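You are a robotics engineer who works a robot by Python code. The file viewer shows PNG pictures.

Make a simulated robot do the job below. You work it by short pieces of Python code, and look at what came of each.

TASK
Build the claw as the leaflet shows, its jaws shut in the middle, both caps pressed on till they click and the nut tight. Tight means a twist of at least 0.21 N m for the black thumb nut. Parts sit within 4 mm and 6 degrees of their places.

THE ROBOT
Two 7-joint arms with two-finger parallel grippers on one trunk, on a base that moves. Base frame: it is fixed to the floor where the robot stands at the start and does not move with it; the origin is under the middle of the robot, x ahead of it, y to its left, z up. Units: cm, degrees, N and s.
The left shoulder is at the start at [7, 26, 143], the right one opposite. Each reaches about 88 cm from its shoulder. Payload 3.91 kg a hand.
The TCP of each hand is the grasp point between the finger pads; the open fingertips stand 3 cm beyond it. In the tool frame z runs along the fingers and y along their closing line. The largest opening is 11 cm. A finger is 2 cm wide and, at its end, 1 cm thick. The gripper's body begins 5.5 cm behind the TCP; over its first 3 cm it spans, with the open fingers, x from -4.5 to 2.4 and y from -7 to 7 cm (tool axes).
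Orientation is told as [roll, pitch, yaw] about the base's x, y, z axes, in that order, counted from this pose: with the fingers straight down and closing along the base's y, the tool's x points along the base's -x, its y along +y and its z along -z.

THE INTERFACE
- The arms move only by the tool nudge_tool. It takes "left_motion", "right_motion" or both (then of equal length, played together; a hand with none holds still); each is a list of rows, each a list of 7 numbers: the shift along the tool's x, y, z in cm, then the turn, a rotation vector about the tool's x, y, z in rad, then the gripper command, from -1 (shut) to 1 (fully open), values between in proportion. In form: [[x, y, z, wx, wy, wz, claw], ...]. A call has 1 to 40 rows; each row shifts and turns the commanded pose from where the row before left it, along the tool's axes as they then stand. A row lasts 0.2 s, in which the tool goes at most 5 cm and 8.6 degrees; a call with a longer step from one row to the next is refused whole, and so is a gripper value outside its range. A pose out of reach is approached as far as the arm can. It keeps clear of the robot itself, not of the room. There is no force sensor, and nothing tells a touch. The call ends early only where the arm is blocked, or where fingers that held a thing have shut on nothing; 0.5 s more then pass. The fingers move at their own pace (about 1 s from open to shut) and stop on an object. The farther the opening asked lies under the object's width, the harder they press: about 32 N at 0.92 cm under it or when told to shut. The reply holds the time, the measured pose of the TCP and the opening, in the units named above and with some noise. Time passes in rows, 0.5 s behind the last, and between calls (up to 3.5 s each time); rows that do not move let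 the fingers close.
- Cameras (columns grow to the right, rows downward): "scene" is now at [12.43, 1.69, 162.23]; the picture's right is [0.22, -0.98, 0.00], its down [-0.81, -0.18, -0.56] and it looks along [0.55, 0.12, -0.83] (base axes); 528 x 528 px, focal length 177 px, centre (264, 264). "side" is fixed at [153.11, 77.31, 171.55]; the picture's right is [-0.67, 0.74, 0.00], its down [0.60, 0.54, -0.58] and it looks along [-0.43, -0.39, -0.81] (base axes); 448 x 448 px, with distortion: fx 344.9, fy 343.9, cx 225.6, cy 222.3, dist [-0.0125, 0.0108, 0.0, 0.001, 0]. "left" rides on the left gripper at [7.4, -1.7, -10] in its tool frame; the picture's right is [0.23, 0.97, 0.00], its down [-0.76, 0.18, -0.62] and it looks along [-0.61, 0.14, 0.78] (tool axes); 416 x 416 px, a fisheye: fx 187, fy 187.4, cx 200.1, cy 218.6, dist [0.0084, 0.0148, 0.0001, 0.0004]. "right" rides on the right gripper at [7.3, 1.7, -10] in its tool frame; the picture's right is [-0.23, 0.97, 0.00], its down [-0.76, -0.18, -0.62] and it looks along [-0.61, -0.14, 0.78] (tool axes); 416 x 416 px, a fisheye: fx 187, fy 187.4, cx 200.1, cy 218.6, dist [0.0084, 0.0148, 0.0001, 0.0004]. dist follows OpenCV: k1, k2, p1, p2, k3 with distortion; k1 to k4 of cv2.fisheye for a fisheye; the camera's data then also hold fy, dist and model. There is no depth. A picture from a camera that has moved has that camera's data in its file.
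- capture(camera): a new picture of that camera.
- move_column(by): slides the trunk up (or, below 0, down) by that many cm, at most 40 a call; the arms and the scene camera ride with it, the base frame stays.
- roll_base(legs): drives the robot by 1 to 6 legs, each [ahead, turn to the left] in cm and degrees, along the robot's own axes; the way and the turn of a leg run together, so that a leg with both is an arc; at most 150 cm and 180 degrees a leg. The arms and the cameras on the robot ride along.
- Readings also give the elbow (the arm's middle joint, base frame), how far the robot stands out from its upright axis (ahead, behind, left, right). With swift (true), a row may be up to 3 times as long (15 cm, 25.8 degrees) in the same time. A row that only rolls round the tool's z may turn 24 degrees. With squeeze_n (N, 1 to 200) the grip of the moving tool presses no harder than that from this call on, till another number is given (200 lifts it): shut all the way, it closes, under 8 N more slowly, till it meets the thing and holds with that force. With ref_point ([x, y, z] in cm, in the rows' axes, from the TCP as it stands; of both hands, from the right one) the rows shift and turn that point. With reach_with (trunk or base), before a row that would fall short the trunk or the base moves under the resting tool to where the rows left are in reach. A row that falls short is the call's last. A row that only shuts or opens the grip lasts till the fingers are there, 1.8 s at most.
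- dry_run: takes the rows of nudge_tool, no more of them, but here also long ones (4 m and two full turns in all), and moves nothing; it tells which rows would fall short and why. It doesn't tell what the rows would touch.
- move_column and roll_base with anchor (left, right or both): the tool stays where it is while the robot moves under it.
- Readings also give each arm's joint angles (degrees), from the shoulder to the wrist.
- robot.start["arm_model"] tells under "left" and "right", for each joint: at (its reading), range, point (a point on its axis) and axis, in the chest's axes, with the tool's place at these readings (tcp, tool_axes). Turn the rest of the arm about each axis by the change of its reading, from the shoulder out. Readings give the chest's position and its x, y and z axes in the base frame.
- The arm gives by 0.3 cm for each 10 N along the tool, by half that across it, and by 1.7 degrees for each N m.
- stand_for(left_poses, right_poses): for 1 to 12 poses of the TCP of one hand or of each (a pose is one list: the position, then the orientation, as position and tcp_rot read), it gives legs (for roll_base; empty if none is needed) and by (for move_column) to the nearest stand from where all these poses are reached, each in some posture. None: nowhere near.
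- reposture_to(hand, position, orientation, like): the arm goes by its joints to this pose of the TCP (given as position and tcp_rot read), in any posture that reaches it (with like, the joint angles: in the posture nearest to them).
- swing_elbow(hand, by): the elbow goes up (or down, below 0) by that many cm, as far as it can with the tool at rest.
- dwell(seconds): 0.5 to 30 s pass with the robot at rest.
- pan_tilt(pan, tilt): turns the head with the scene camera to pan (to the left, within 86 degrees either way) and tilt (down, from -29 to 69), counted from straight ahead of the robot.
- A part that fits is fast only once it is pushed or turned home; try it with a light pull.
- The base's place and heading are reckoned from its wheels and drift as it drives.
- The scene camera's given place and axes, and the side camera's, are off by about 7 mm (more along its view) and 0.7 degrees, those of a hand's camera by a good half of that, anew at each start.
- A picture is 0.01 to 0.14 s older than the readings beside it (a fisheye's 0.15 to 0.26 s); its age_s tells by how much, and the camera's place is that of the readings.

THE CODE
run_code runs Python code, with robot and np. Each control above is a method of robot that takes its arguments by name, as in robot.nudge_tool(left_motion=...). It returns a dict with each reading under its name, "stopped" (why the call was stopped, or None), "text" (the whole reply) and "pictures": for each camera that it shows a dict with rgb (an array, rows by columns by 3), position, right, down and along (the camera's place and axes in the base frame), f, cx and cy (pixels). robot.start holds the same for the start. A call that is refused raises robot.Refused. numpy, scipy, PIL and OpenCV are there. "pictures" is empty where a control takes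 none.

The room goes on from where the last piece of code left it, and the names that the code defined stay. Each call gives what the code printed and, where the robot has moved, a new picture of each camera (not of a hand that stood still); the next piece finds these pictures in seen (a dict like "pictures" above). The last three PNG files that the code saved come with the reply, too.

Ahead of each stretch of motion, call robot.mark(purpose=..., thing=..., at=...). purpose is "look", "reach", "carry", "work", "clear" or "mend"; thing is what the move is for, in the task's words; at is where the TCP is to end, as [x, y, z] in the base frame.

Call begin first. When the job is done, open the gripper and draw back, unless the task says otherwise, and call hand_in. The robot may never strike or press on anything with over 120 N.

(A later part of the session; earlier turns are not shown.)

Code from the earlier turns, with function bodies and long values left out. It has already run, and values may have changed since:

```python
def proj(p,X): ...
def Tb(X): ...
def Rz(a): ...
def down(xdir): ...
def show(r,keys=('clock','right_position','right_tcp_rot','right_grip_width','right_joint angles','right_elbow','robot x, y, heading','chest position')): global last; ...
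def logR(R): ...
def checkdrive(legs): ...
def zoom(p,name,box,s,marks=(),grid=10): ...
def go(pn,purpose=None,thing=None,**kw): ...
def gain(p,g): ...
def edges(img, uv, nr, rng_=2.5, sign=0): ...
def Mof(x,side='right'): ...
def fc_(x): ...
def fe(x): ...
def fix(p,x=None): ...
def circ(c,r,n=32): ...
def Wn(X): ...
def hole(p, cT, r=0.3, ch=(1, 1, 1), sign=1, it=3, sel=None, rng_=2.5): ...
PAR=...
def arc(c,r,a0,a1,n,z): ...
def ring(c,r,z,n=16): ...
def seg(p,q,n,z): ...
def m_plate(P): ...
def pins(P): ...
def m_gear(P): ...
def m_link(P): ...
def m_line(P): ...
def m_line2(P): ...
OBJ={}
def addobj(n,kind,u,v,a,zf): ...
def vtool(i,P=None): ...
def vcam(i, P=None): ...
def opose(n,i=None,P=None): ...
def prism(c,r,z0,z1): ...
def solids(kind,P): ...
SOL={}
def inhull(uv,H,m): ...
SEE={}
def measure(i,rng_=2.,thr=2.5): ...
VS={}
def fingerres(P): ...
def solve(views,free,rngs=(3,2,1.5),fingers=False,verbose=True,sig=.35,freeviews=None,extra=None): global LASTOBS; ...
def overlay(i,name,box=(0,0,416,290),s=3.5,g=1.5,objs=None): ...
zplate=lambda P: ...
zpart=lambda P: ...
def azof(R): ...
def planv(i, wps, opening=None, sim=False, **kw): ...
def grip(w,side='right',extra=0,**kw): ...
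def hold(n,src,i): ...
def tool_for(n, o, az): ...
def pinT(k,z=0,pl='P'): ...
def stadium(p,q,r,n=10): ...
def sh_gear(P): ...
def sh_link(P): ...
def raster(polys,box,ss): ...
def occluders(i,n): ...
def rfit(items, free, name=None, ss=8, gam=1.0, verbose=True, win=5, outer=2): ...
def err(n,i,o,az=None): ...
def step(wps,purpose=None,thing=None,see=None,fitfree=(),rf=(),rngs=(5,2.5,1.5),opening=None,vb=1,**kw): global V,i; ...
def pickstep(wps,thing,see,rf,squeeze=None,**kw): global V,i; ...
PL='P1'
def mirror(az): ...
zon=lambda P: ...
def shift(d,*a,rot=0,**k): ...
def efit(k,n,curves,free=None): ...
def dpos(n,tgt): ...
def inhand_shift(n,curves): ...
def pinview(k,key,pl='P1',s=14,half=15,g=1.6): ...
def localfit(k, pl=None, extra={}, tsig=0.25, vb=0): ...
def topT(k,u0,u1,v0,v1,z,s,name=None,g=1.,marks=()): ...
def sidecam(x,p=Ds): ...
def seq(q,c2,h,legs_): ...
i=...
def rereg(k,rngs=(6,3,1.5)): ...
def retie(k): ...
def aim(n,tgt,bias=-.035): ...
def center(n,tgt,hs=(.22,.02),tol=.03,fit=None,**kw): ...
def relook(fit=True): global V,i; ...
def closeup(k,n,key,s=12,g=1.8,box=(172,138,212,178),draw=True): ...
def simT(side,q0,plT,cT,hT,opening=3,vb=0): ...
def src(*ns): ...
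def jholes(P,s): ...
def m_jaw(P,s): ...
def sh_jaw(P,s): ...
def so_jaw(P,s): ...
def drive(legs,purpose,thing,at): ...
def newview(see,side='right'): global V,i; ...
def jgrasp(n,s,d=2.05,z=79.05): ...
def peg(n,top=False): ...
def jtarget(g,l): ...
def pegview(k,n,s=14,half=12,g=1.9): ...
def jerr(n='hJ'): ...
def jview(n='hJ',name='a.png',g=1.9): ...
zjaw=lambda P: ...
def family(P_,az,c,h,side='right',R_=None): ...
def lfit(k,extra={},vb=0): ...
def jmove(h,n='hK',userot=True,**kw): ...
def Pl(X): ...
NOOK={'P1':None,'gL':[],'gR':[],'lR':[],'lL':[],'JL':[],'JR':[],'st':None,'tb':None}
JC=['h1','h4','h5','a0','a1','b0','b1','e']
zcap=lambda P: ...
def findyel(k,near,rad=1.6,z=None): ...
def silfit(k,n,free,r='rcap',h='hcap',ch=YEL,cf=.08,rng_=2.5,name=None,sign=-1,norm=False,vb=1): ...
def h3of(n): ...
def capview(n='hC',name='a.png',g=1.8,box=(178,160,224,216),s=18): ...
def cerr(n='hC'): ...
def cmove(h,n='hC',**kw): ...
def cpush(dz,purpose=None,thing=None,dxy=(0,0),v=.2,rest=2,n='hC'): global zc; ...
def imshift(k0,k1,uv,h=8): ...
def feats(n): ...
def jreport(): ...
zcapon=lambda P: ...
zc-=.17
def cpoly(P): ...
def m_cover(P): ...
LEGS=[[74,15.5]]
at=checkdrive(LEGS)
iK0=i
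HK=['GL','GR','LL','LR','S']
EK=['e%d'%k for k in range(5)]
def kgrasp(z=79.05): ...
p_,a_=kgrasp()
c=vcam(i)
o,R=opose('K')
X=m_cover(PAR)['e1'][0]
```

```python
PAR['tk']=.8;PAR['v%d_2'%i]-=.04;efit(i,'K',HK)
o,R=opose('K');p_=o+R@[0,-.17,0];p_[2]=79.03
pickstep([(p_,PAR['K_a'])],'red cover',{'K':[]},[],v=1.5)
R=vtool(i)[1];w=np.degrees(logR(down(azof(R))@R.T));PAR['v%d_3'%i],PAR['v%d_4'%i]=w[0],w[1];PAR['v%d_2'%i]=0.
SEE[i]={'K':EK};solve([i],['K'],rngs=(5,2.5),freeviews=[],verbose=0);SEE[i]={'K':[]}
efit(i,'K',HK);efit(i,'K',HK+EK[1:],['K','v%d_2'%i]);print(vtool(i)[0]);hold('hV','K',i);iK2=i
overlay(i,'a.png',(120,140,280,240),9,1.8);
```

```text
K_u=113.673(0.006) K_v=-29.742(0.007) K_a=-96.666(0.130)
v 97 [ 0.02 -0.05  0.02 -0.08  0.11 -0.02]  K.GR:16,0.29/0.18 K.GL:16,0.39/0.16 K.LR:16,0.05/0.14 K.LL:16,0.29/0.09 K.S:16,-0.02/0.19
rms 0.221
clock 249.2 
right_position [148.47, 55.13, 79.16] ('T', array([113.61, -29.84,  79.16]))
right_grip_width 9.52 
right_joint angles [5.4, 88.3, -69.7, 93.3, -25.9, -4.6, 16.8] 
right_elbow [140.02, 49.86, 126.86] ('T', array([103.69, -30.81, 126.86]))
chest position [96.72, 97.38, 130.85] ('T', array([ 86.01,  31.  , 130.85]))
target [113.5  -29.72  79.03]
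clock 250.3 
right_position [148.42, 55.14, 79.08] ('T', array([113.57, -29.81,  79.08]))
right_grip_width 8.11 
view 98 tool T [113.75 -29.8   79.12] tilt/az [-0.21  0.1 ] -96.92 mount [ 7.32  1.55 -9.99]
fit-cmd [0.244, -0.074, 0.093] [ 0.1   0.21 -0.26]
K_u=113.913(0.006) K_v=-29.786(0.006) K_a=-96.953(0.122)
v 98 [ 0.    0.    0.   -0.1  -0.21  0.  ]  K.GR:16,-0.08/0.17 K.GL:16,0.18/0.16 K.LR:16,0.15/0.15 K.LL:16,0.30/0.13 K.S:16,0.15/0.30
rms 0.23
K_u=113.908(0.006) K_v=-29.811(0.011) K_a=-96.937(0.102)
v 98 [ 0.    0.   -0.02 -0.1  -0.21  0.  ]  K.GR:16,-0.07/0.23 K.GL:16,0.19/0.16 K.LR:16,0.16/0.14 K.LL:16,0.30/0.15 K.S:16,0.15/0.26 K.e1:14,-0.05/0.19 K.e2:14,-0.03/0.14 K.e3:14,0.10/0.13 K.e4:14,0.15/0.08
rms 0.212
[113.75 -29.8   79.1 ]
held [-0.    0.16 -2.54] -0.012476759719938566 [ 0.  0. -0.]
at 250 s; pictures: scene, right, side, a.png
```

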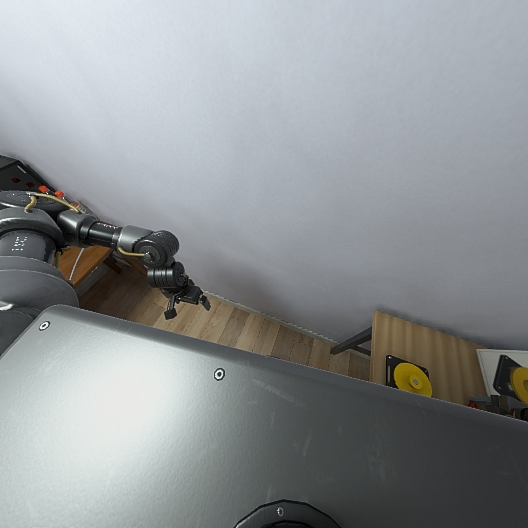

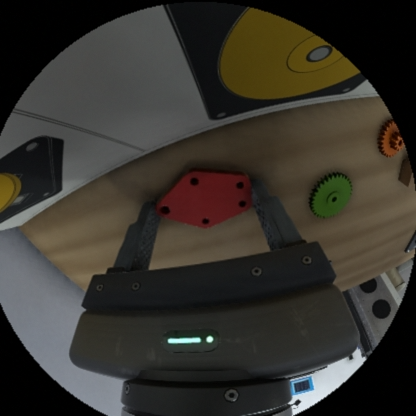

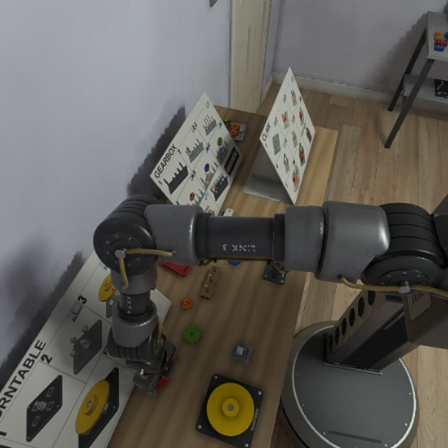

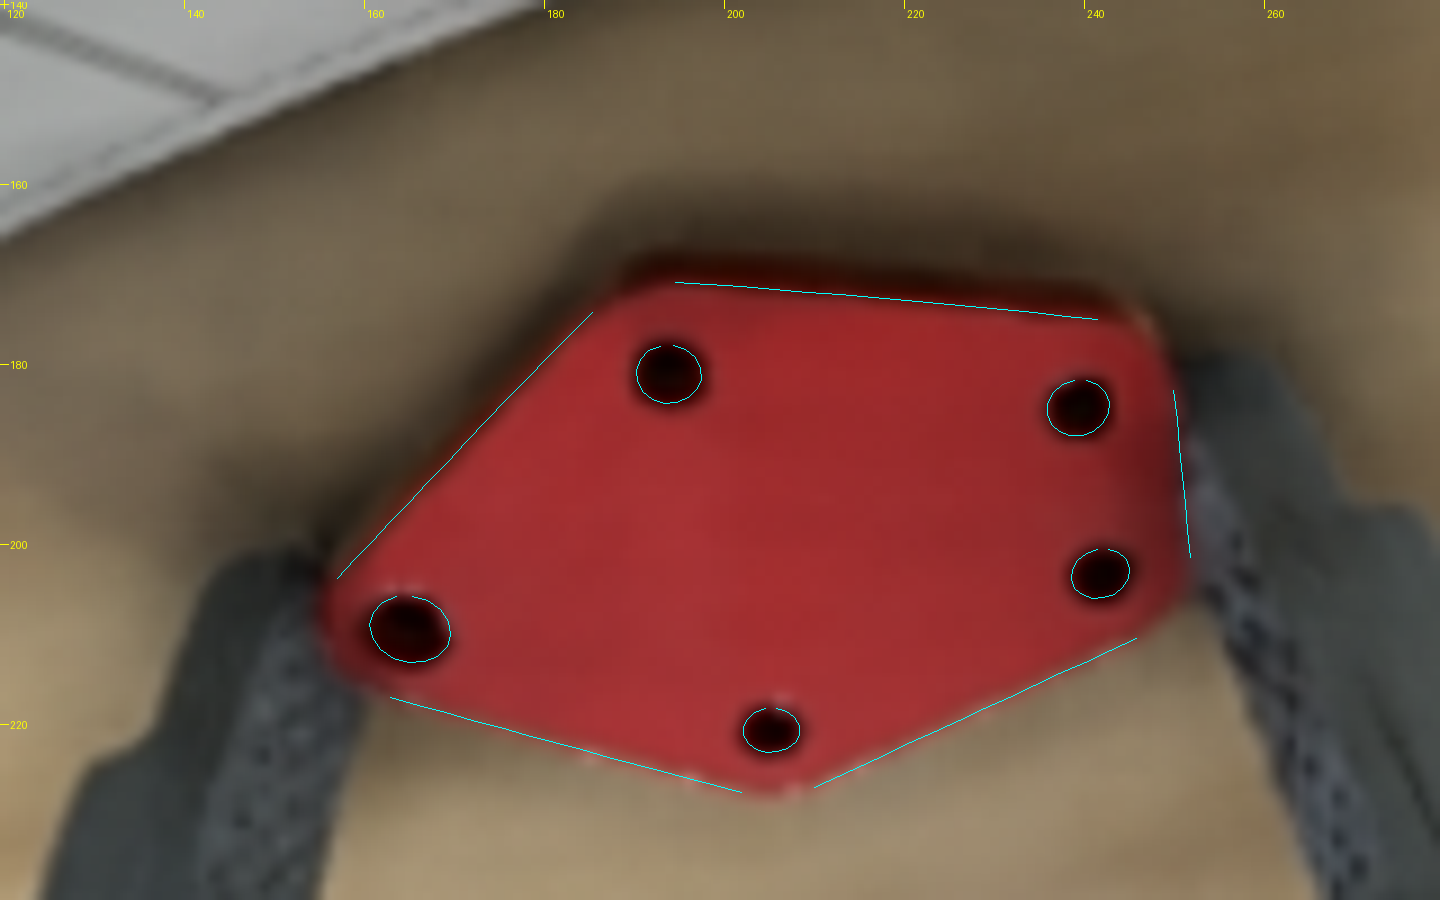

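```python
pe=vtool(iK0)[0]
pn=planv(i,[(vtool(i)[0]+[0,.2,5],-95),(pe,-15)],sim=True,rest=0)
go(pn,'carry','red cover')
BACK=[[-74,-15.5]];at=checkdrive(BACK)
assert last['right_grip_width']>8 and last['right_position'][2]>102.5
drive(BACK,'carry','red cover',at)
newview({**NOOK,'hV':[]})
overlay(i,'b.png',(120,90,340,250),6,1.5);
```

```text
sim 14 [  5. 125. -65. 120. -25.   8. -55.] el [101. -26. 150.] {'claw': 53.6, 'gear': 36.0, 'turn': 2.9, 'wall': 17.1} lim 22 
clock 253.5 
right_position [147.14, 55.25, 103.32] ('T', array([112.47, -29.14, 103.32]))
right_grip_width 8.11 
right_joint angles [4.6, 125.4, -65.8, 120.7, -24.3, 7.6, -55.3] 
right_elbow [135.61, 53.46, 150.29] ('T', array([101.34, -25.62, 150.29]))
chest position [96.72, 97.39, 130.85] ('T', array([ 86.01,  31.01, 130.85]))
target [112.64 -29.3  103.13]
[67.63 28.95  4.46] leg 72.8 colv 17.3 R [ 89.9 -33.  103.3] {'claw': 38.9, 'gear': 17.1, 'turn': 11.2, 'wall': 17.5} L [95. 65. 90.] 80.1
[49.15 28.13  0.59] leg 56.7 colv 17.9 R [ 67.2 -35.2 103.3] {'claw': 18.9, 'gear': 5.8, 'turn': 23.1, 'wall': 14.8} L [79. 62. 90.] 71.8
[30.66 28.57 -3.29] leg 43.6 colv 19.2 R [ 44.4 -35.8 103.3] {'claw': 6.7, 'gear': 5.3, 'turn': 43.3, 'wall': 13.6} L [63. 61. 90.] 65.0
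[12.24 30.25 -7.16] leg 36.8 colv 21.6 R [ 21.6 -34.9 103.3] {'claw': 5.9, 'gear': 10.8, 'turn': 65.6, 'wall': 14.1} L [46. 60. 90.] 62.9
clock 257.3 
right_position [69.89, 10.48, 103.32] ('T', array([ 23.37, -34.94, 103.32]))
right_grip_width 8.11 
robot x, y, heading [32.24, 64.53, 19.7] 
chest position [32.09, 64.35, 130.89] ('T', array([ 13.43,  30.12, 130.89]))
(array([ 13.43,  30.12, 130.89]), np.float64(-6.64678098350204))
view 99 tool T [ 23.41 -34.93 103.25] tilt/az [ 0.04 -0.32] -29.89 mount [ 7.37  1.68 -9.89]
at 257 s; pictures: scene, right, left, side, b.png
```

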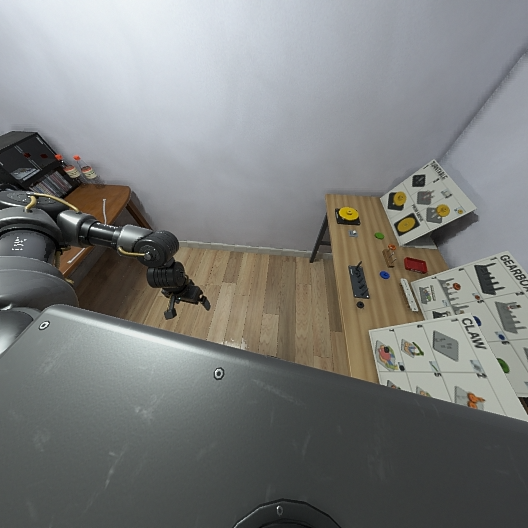

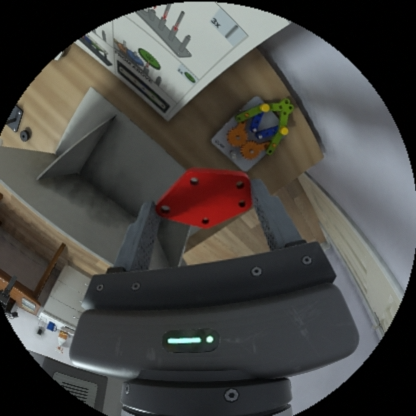

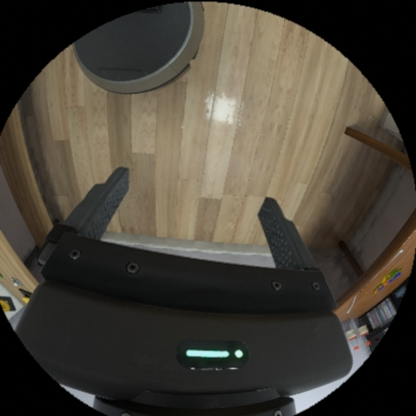

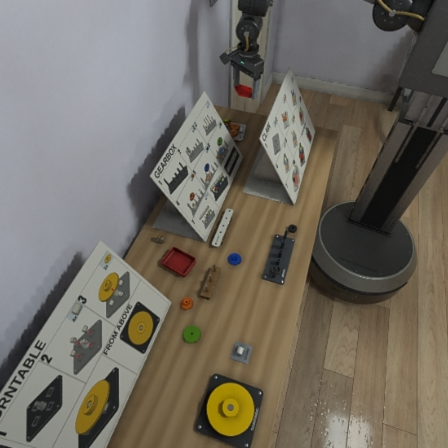

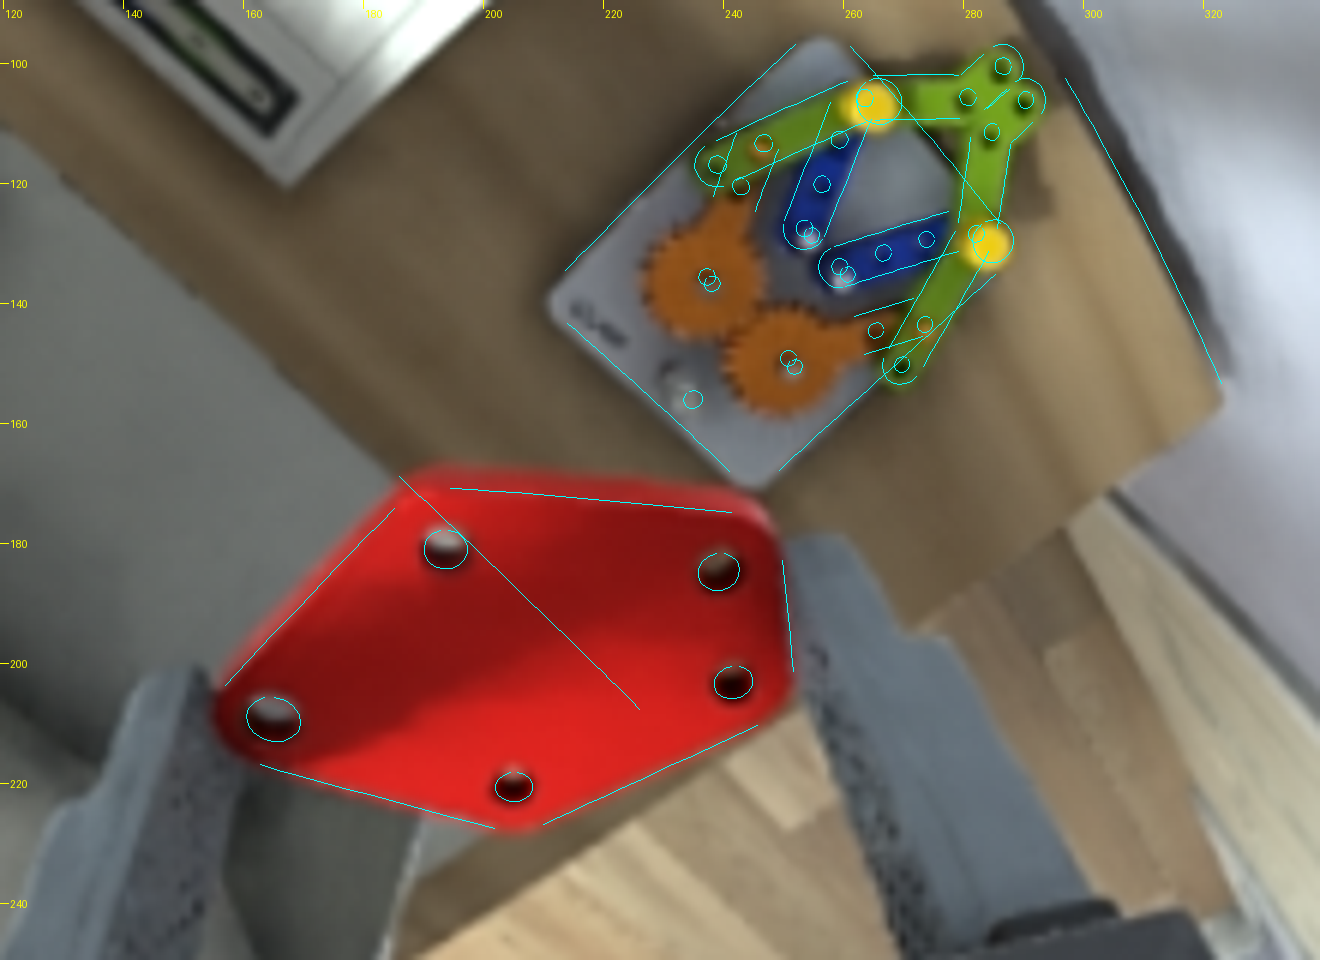

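```python
rereg(i);PAR['v%d_2'%i]*=.4
zcov=lambda P:zon(P)+P['tg']+P['dzk'];PAR['dzk']=.05
oK=opose(PL)[0];oK[2]=zcov(PAR);p_,R_=tool_for('hV',oK,PAR[PL+'_a']);print(p_,azof(R_))
pre=p_-2.2*R_[:,0];pre[2]=83.25
step([((16.5,-39,93),0),(pre+[.3,.3,3],R_),(pre,R_)],'carry','red cover',rest=7,sim=True,vb=0);lfit(i,vb=2);retie(i);print(vtool(i)[0]);iV1=i
overlay(i,'a.png',(120,90,340,250),6.5,1.6);
```

```text
v 99 [-0.01 -0.18  0.07 -0.02 -0.18  0.32] 
rms 0.306
T [33.43 31.4 ] 26.371908200760288 -> [33.48 31.76] 26.057073985130415
[ 16.69 -40.74  80.77] 5.28546338250763
 sim 16 [   1.   97.  -86.   91.   -5.    6. -102.] el [ 13. -34. 133.] {'claw': 6.4, 'gear': 4.5, 'turn': 64.2, 'wall': 10.5} lim 23 
clock 260.6 
right_position [64.42, 1.28, 83.38] ('T', array([ 14.4 , -40.98,  83.38]))
right_grip_width 8.11 
right_joint angles [0.3, 97.4, -85.7, 91.3, -4.7, 6.2, -101.3] 
right_elbow [60.45, 6.84, 132.6] ('T', array([ 13.28, -34.24, 132.6 ]))
chest position [32.33, 64.53, 130.8] ('T', array([ 13.36,  29.94, 130.8 ]))
target [ 14.5  -40.95  83.25]
view 100 tool T [ 14.65 -40.95  83.31] tilt/az [-0.07  0.09] 4.99 mount [ 7.59  1.72 -9.88]
fit-cmd [-0.207, 0.162, 0.006] [-0.26 -0.1  -0.69]

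v 100 [-0.34  0.12 -0.05 -0.01 -0.01 -0.35]  P1.e0:27,0.11/0.26 P1.e1:17,-0.00/0.16 P1.e3:8,0.07/0.13 P1.GR:16,-0.70/0.25 P1.LR:16,-0.54/0.29 P1.LL:13,-0.64/0.31 P1.S:5,-0.81/0.18
rms 0.439
[ 14.3  -40.83  83.26]
at 261 s; pictures: scene, right, side, a.png
```

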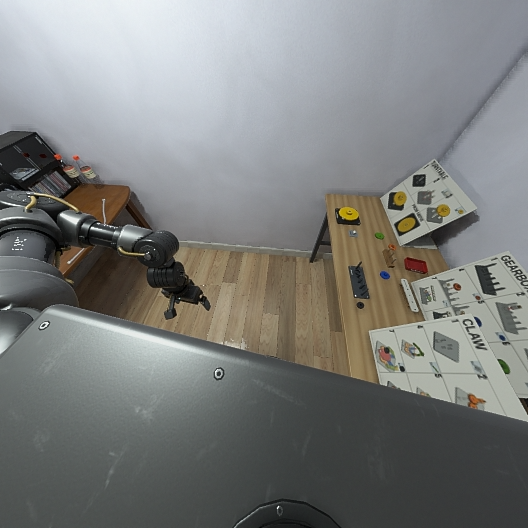

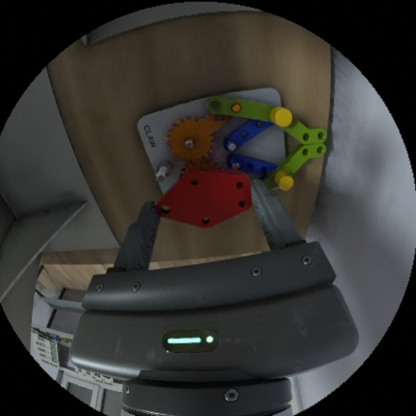

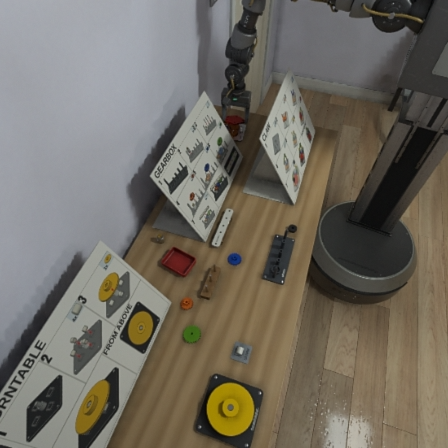

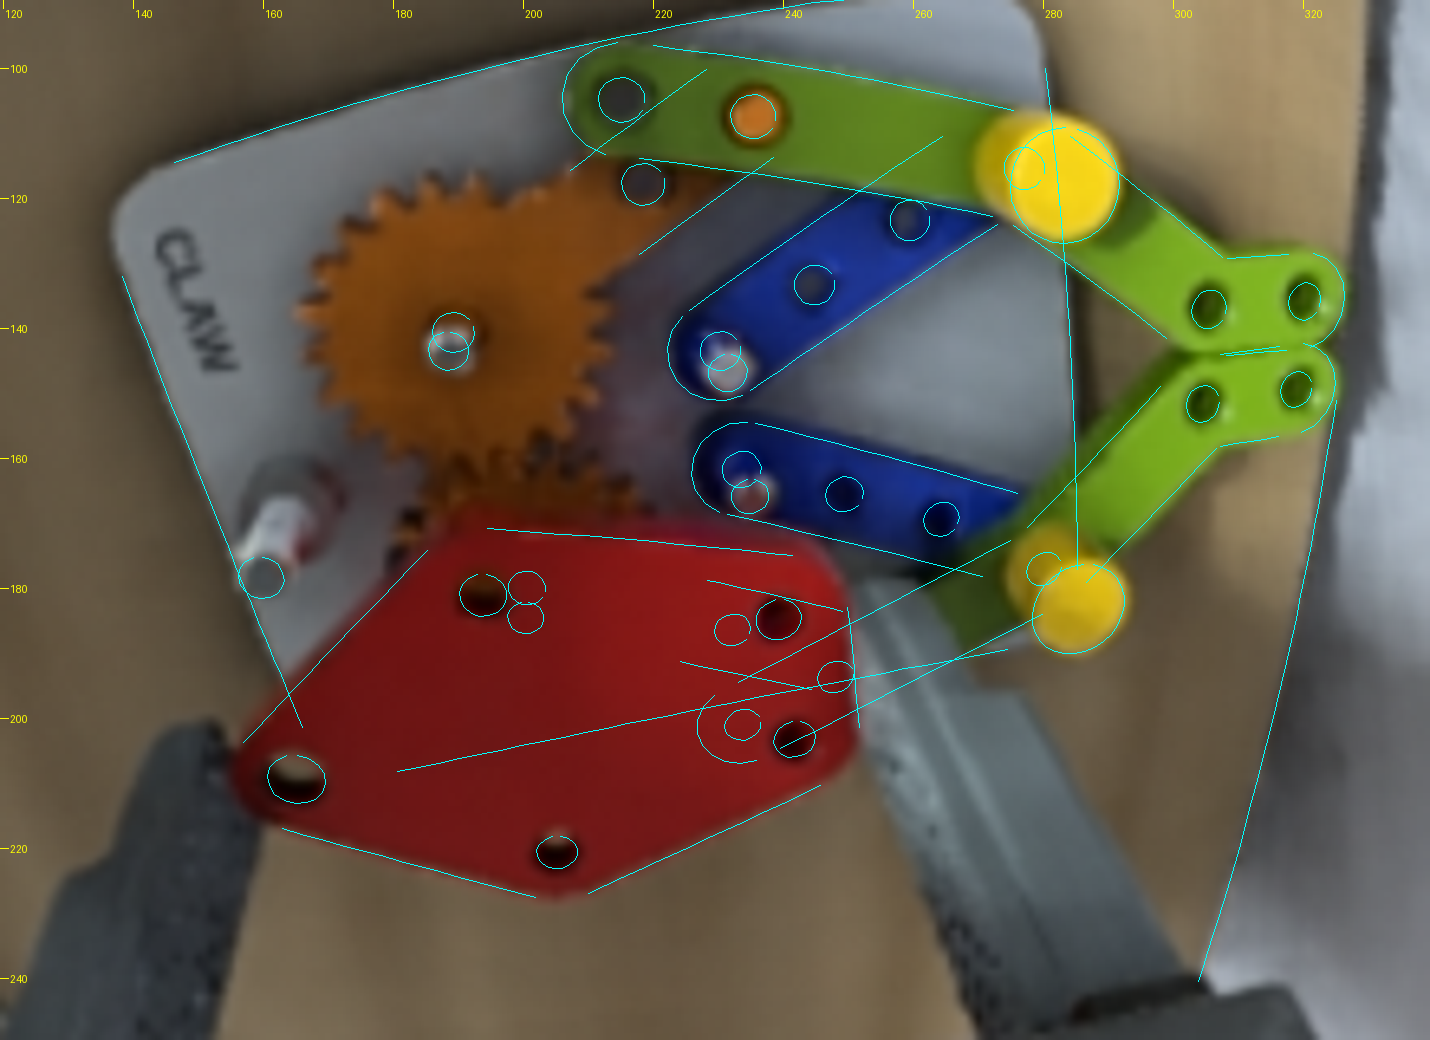

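```python
PE=['e0','e1','e2','e3','GR','GL','LR','LL']
def lfit2(k,extra={},vb=0):
    for j in(3,4): PAR['v%d_%d'%(k,j)]=PAR.get('v%d_%d'%(k,j),0)*.3
    s_=SEE[k];SEE[k]={n:extra.get(n,PE if n==PL else []) for n in s_};VS[k]=(.5,.5,.15,.03,.03,.6);solve([k],[],rngs=(3,2,1.5),verbose=vb);SEE[k]=s_
lfit2(i,{'JR':['h1','h4','h5'],'JL':['h4','h5']},2);print(vtool(i)[0],azof(vtool(i)[1]))
lfit2(i,{},2);print(vtool(i)[0],azof(vtool(i)[1]))
efit(i,'JR',JC);efit(i,'JL',['h4','h5'],['JL_u','JL_v']);jreport()
sv=dict(PAR);efit(i,'hV',['S','GL','LL','LR','e3','e4']);PAR.update(sv)
EX={'JR':JC,'JL':['h4','h5']}
def kerr():
    o,R=opose('hV',i);Rt=vtool(i)[1];E={}
    for k,c in pins(PAR).items(): E[k]=o+R@[*c,-PAR['tk']]-pinT(k,PAR['hs'] if k=='S' else PAR['hp'],PL)
    print(' '.join('%s %s %.2f'%(k,(Rt.T@e)[:2].round(3).tolist(),e[2]) for k,e in E.items()),'yaw %.2f'%(azof(R)-PAR[PL+'_a']),'tilt',np.degrees(R[:2,2]),'z %.2f'%vtool(i)[0][2]);return E,PAR[PL+'_a']-azof(R)
def kmove(h,key='S',rot=True,gainxy=1.,**kw):
    global zc
    E,da=kerr();p=vtool(i)[0];da*=rot;e=E['S'] if key=='S' else np.mean([E[k] for k in('GL','GR','LL','LR')],0);c=pinT('S',0,PL) if key=='S' else (pinT('GL',0,PL)+pinT('LR',0,PL)+pinT('GR',0,PL)+pinT('LL',0,PL))/4
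    d=-e*[gainxy,gainxy,1]+[0,0,h]+(Rz(da)@(p-c-e)-(p-c-e));zc+=d[2];shift(d,rot=da,vb=0,**kw);lfit2(i,EX);print('zc',zc);return kerr()
zc=vtool(i)[0][2]
kmove(.2,v=.9,rest=7);overlay(i,'a.png',(120,100,340,260),6.5,1.6);
```

```text
v 100 [-0.34  0.14 -0.04 -0.02 -0.01 -0.52]  P1.e0:27,0.13/0.29 P1.e1:17,-0.13/0.20 P1.e3:8,0.13/0.09 P1.GR:16,-0.72/0.20 P1.LR:16,-0.56/0.24 P1.LL:14,-0.59/0.29 JL.h4:16,-0.14/0.32 JL.h5:16,-0.28/0.22 JR.h1:16,-0.41/0.17 JR.h4:16,-0.29/0.21 JR.h5:16,-0.31/0.32
rms 0.362
[ 14.31 -40.81  83.27] 4.466735690565076

v 100 [-0.34  0.13 -0.03 -0.01 -0.01 -0.38]  P1.e0:27,0.10/0.26 P1.e1:17,-0.12/0.17 P1.e3:8,0.06/0.12 P1.GR:16,-0.72/0.22 P1.LR:16,-0.56/0.26 P1.LL:14,-0.58/0.34
rms 0.413
[ 14.31 -40.82  83.28] 4.602114040511918
JR_u=21.159(0.005) JR_v=-44.573(0.008) JR_a=-103.320(0.074)
v 100 [-0.34  0.13 -0.03 -0.01 -0.01 -0.38]  JR.h1:16,-0.43/0.11 JR.h4:16,-0.31/0.26 JR.h5:16,-0.30/0.39 JR.a0:16,0.14/0.18 JR.a1:16,0.16/0.15 JR.b0:10,0.12/0.27 JR.b1:10,-0.33/0.44 JR.e:9,0.37/0.24
rms 0.383
JL_u=12.936(0.011) JL_v=-45.270(0.012)
v 100 [-0.34  0.13 -0.03 -0.01 -0.01 -0.38]  JL.h4:16,-0.20/0.20 JL.h5:16,-0.29/0.27
rms 0.245
JL [[-4.68, -2.8], [-4.15, -4.32], [-2.96, -7.7], [-0.71, -10.33], [-0.67, -11.95]] theta link 25.7 gear 26.2 yaw 19.3
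JR [[4.62, -2.86], [4.1, -4.39], [2.96, -7.78], [0.74, -10.43], [0.72, -12.05]] theta link 25.3 gear 25.5 yaw -18.6
hV_u=0.022(0.006) hV_v=0.170(0.006) hV_a=-0.357(0.116)
v 100 [-0.34  0.13 -0.03 -0.01 -0.01 -0.38]  hV.GL:16,0.15/0.20 hV.LR:16,-0.18/0.22 hV.LL:16,0.17/0.48 hV.S:16,-0.07/0.23 hV.e3:14,-0.00/0.14 hV.e4:14,0.10/0.06
rms 0.29
GR [-2.382, -0.095] 1.59 GL [-2.382, -0.143] 1.60 LR [-2.423, -0.108] 1.59 LL [-2.423, -0.129] 1.59 S [-2.344, -0.117] 0.56 yaw -0.68 tilt [ 0.06 -0.08] z 83.28
clock 263.1 
right_position [66.64, 2.54, 82.87] ('T', array([ 16.61, -40.7 ,  82.87]))
right_grip_width 8.11 
right_joint angles [1.9, 96.4, -81.7, 91.1, -10.2, 5.4, -102.4] 
right_elbow [60.8, 6.97, 132.23] ('T', array([ 13.31, -34.15, 132.23]))
chest position [32.33, 64.53, 130.8] ('T', array([ 13.02,  30.06, 130.8 ]))
target [ 16.69 -40.75  82.92]
view 101 tool T [ 16.67 -40.7   82.83] tilt/az [-0.11  0.05] 5.98 mount [ 7.4   1.73 -9.91]
fit-cmd [-0.021, 0.089, -0.082] [-0.44 -0.02  0.25]
zc 82.91954385100544
GR [-0.022, -0.045] 1.21 GL [-0.023, -0.019] 1.21 LR [-0.001, -0.037] 1.21 LL [-0.001, -0.026] 1.21 S [-0.04, -0.031] 0.18 yaw 0.36 tilt [ 0.1  -0.02] z 82.90
at 263 s; pictures: scene, right, side, a.png
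```

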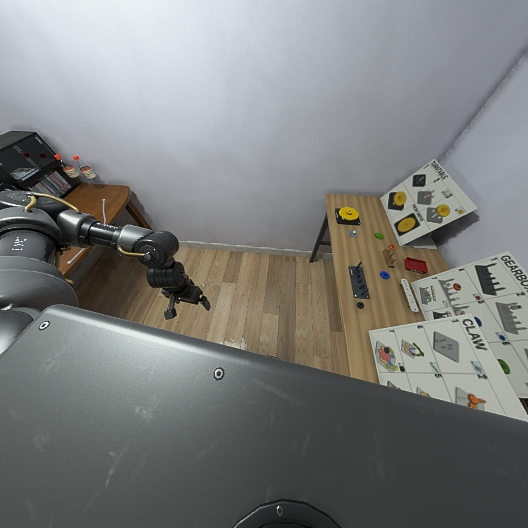

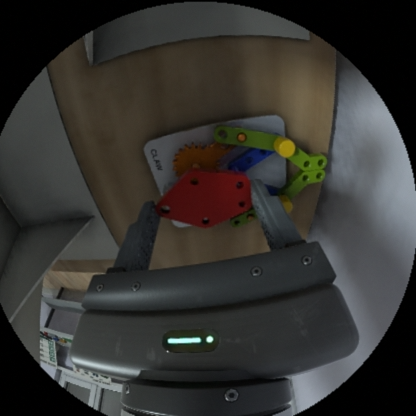

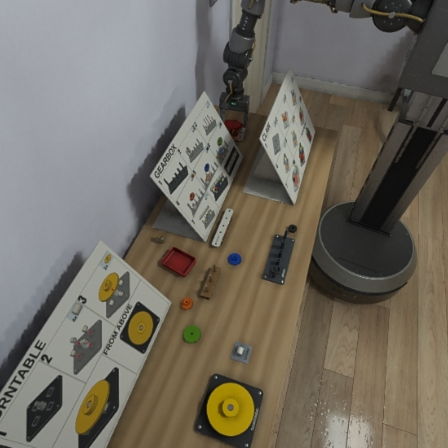

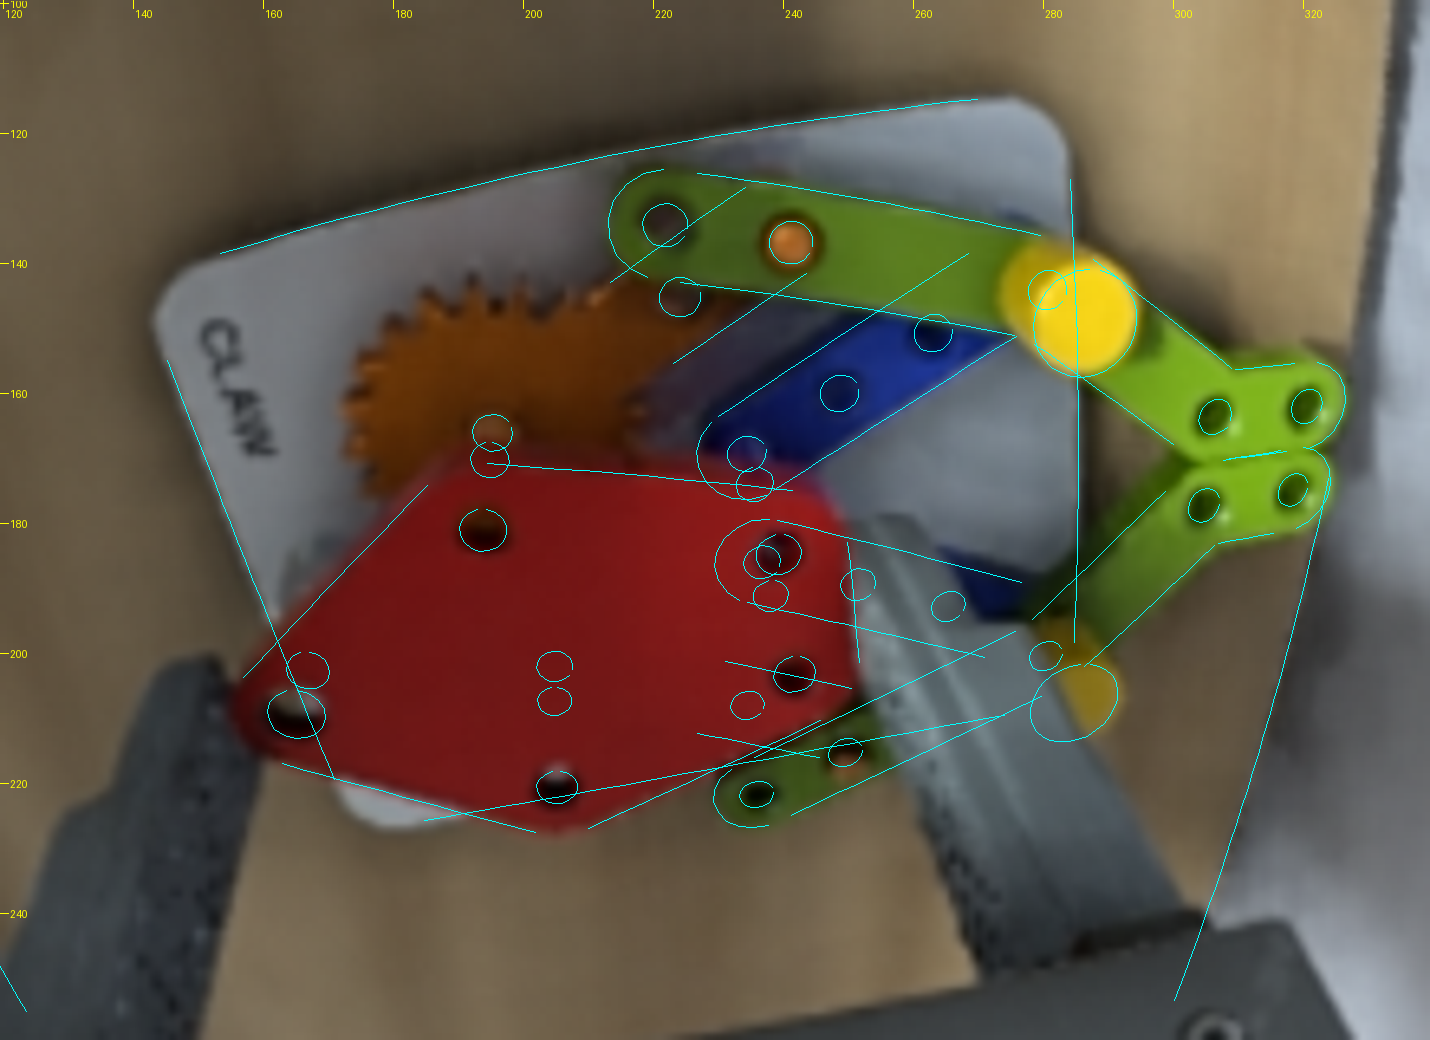

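```python
Rt=vtool(i)[1];d=Rt@[.018,.025,0]
shift([d+[0,0,-.1],d+[0,0,-.55]],rot=-.22,v=.2,blend=.02,rest=2,vb=0);zc-=.55;lfit2(i,EX);kerr();print(zc)
print(imshift(iV1,i,np.array([[205,226],[180,181],[225,172]]),5))
overlay(i,'a.png',(140,150,270,240),10,1.8);
```

```text
clock 264.6 
right_position [66.64, 2.56, 82.18] ('T', array([ 16.62, -40.68,  82.18]))
right_grip_width 8.11 
right_joint angles [1.8, 95.5, -81.6, 90.1, -10.4, 5.4, -102.6] 
right_elbow [60.71, 6.57, 130.97] ('T', array([ 13.05, -34.47, 130.97]))
chest position [32.33, 64.51, 130.8] ('T', array([ 13.01,  30.04, 130.8 ]))
target [ 16.69 -40.74  82.35]
view 102 tool T [ 16.61 -40.59  82.33] tilt/az [-0.26  0.02] 5.94 mount [  7.36   1.65 -10.09]
fit-cmd [-0.01, 0.075, -0.018] [-0.26 -0.07  0.22]
GR [0.005, -0.054] 0.68 GL [0.005, -0.031] 0.70 LR [0.025, -0.048] 0.69 LL [0.025, -0.037] 0.70 S [-0.008, -0.042] -0.34 yaw 0.33 tilt [0.25 0.  ] z 82.38
82.36954385100545
[[0.07, 0.03], [-2.42, 2.38], [0.61, 0.28]]
at 265 s; pictures: scene, right, side, a.png
```

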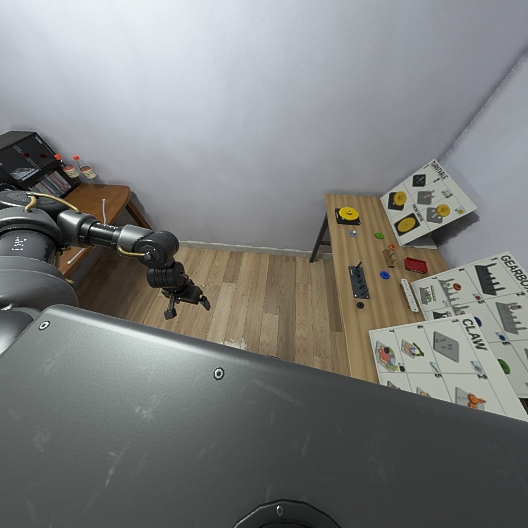

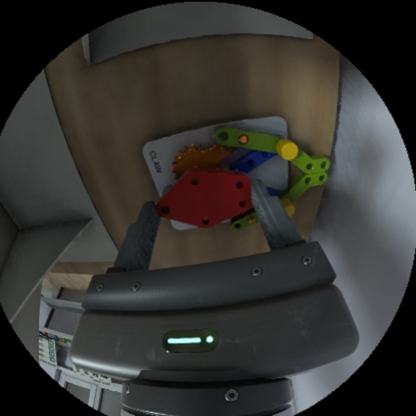

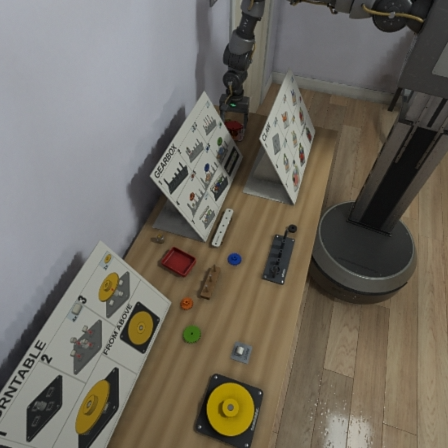

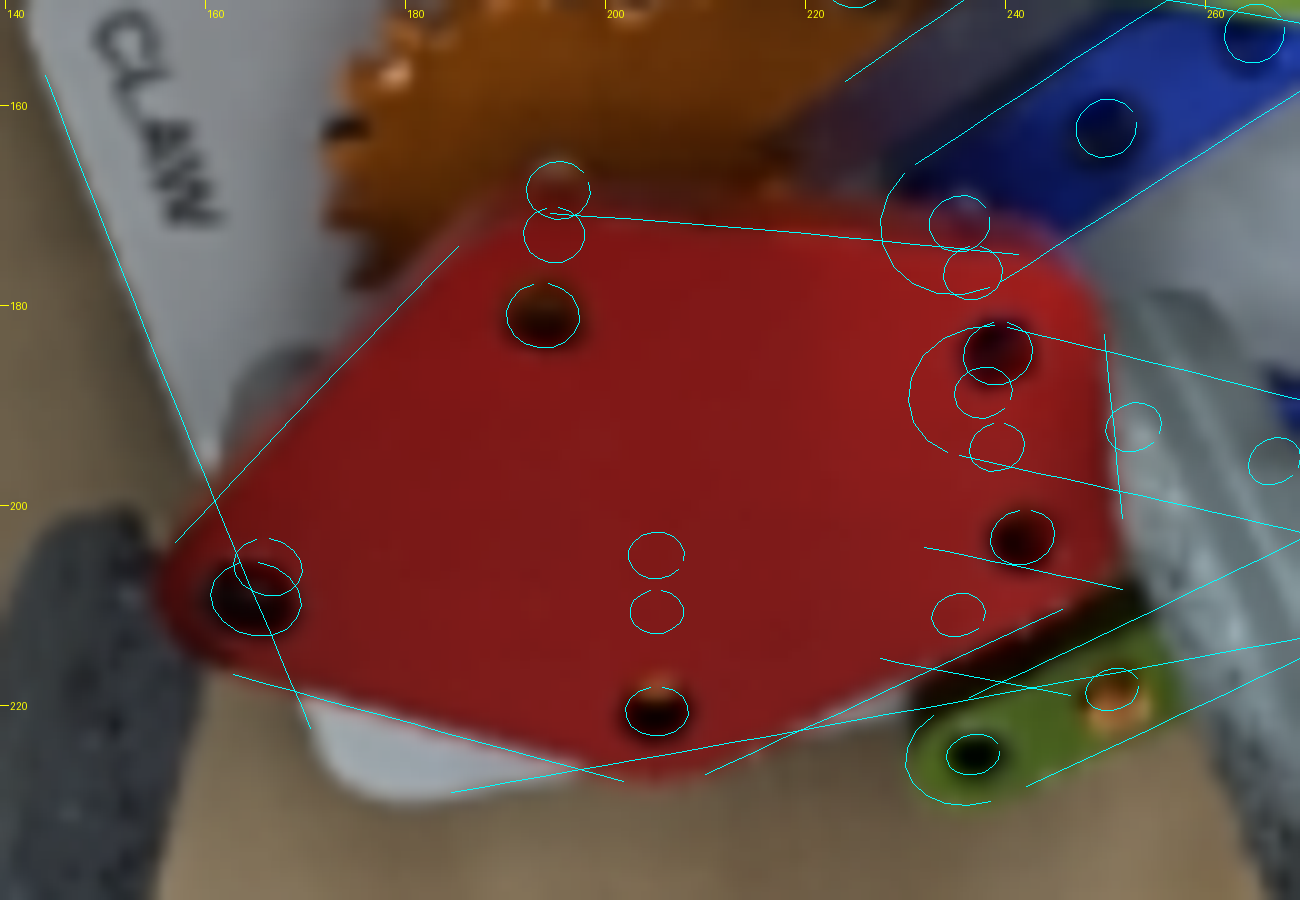

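```python
Rt=vtool(i)[1];d=Rt@[-.01,.03,0]
shift([d+[0,0,-.62]],rot=-.15,v=.25,rest=3,vb=0);zc-=.62;lfit2(i,EX);E,da=kerr();print(zc)
overlay(i,'a.png',(140,150,270,240),10,1.8);
```

```text
clock 266.3 
right_position [66.67, 2.47, 81.67] ('T', array([ 16.61, -40.78,  81.67]))
right_grip_width 8.11 
right_joint angles [1.8, 94.6, -81.6, 89.3, -10.3, 5.5, -102.2] 
right_elbow [60.69, 6.82, 130.86] ('T', array([ 13.15, -34.24, 130.86]))
chest position [32.32, 64.53, 130.8] ('T', array([ 13.01,  30.07, 130.8 ]))
target [ 16.7  -40.73  81.76]
view 103 tool T [ 16.64 -40.73  81.62] tilt/az [-0.21  0.08] 5.58 mount [ 7.39  1.68 -9.9 ]
fit-cmd [-0.04, 0.036, -0.119] [-0.23 -0.15 -0.22]
GR [-0.028, -0.015] -0.00 GL [-0.028, -0.023] 0.01 LR [-0.035, -0.017] -0.00 LL [-0.035, -0.021] 0.00 S [-0.018, -0.017] -1.03 yaw -0.12 tilt [ 0.17 -0.05] z 81.69
81.74954385100544
at 266 s; pictures: scene, right, side, a.png
```

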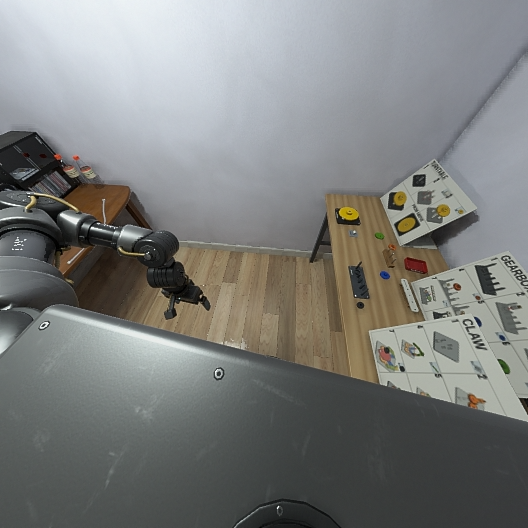

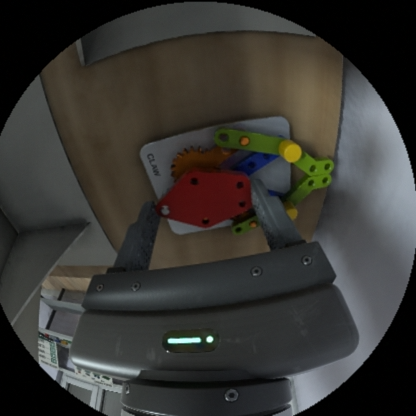

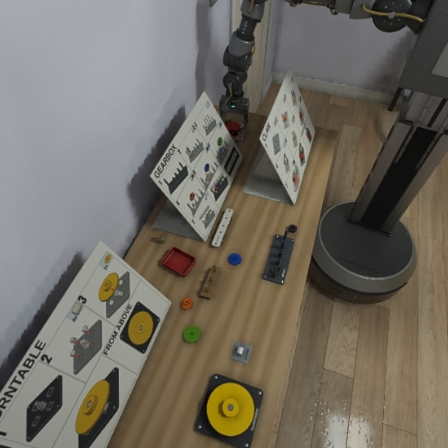

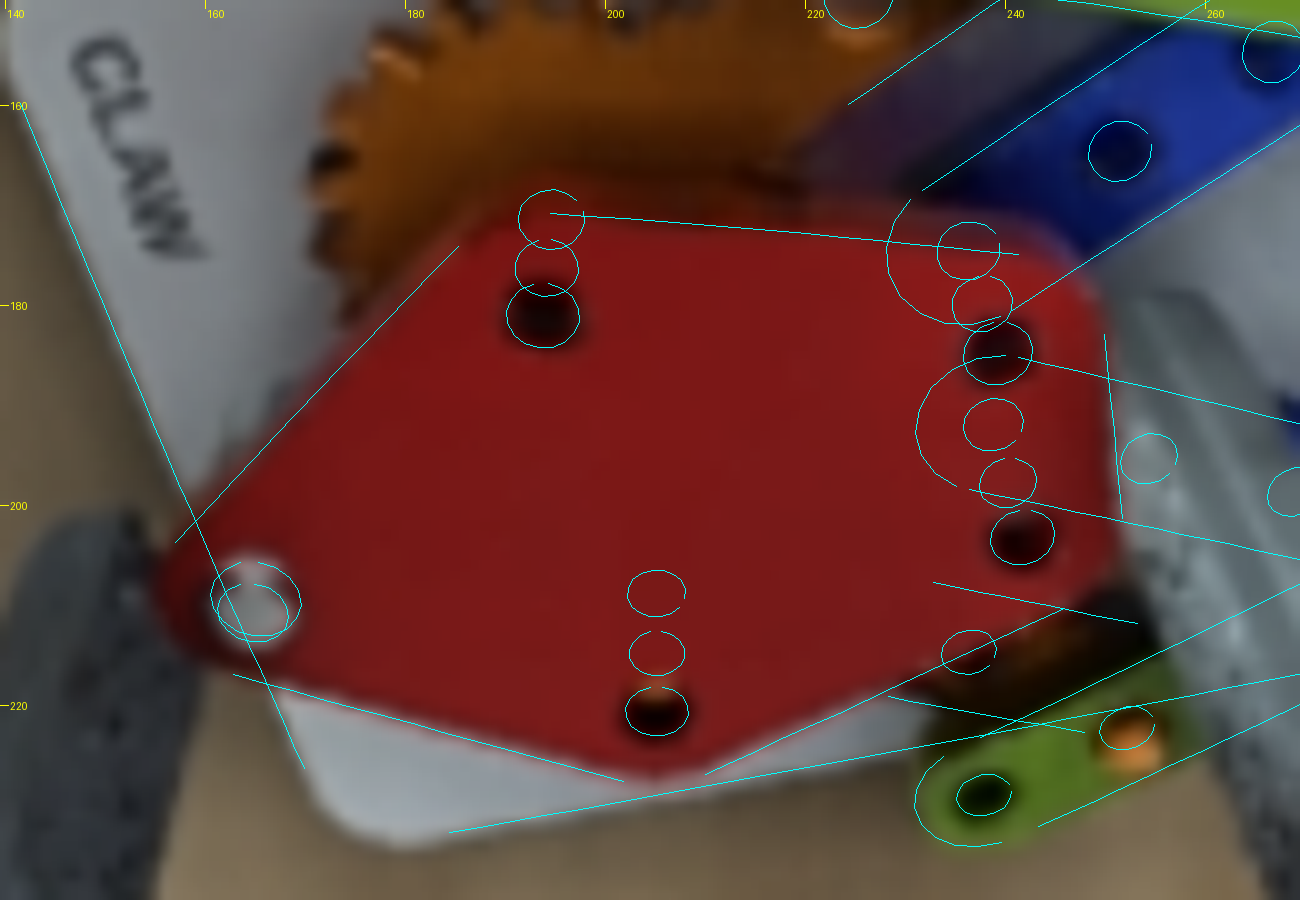

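```python
Rt=vtool(i)[1];d=Rt@[.015,.008,0]
shift([d+[0,0,-.03],d+[0,0,-.33]],v=.15,blend=.01,rest=2,vb=0);zc-=.33;lfit2(i,EX);E,da=kerr();print(zc)
overlay(i,'a.png',(140,150,270,240),10,1.8);
```

```text
clock 267.6 
right_position [66.65, 2.48, 81.54] ('T', array([ 16.59, -40.76,  81.54]))
right_grip_width 8.11 
right_joint angles [1.7, 94.3, -81.6, 88.8, -10.2, 5.6, -102.3] 
right_elbow [60.74, 6.71, 130.68] ('T', array([ 13.14, -34.36, 130.68]))
chest position [32.28, 64.58, 130.8] ('T', array([ 13.  ,  30.13, 130.8 ]))
target [ 16.68 -40.74  81.36]
view 104 tool T [ 16.6  -40.62  81.51] tilt/az [-0.08  0.04] 5.41 mount [ 7.35  1.59 -9.94]
fit-cmd [-0.029, 0.025, 0.112] [-0.35 -0.21 -0.03]
GR [-0.023, 0.009] -0.16 GL [-0.023, 0.001] -0.16 LR [-0.03, 0.007] -0.16 LL [-0.03, 0.003] -0.16 S [-0.015, 0.005] -1.19 yaw -0.12 tilt [0.05 0.01] z 81.53
81.41954385100544
at 268 s; pictures: scene, side, a.png
```

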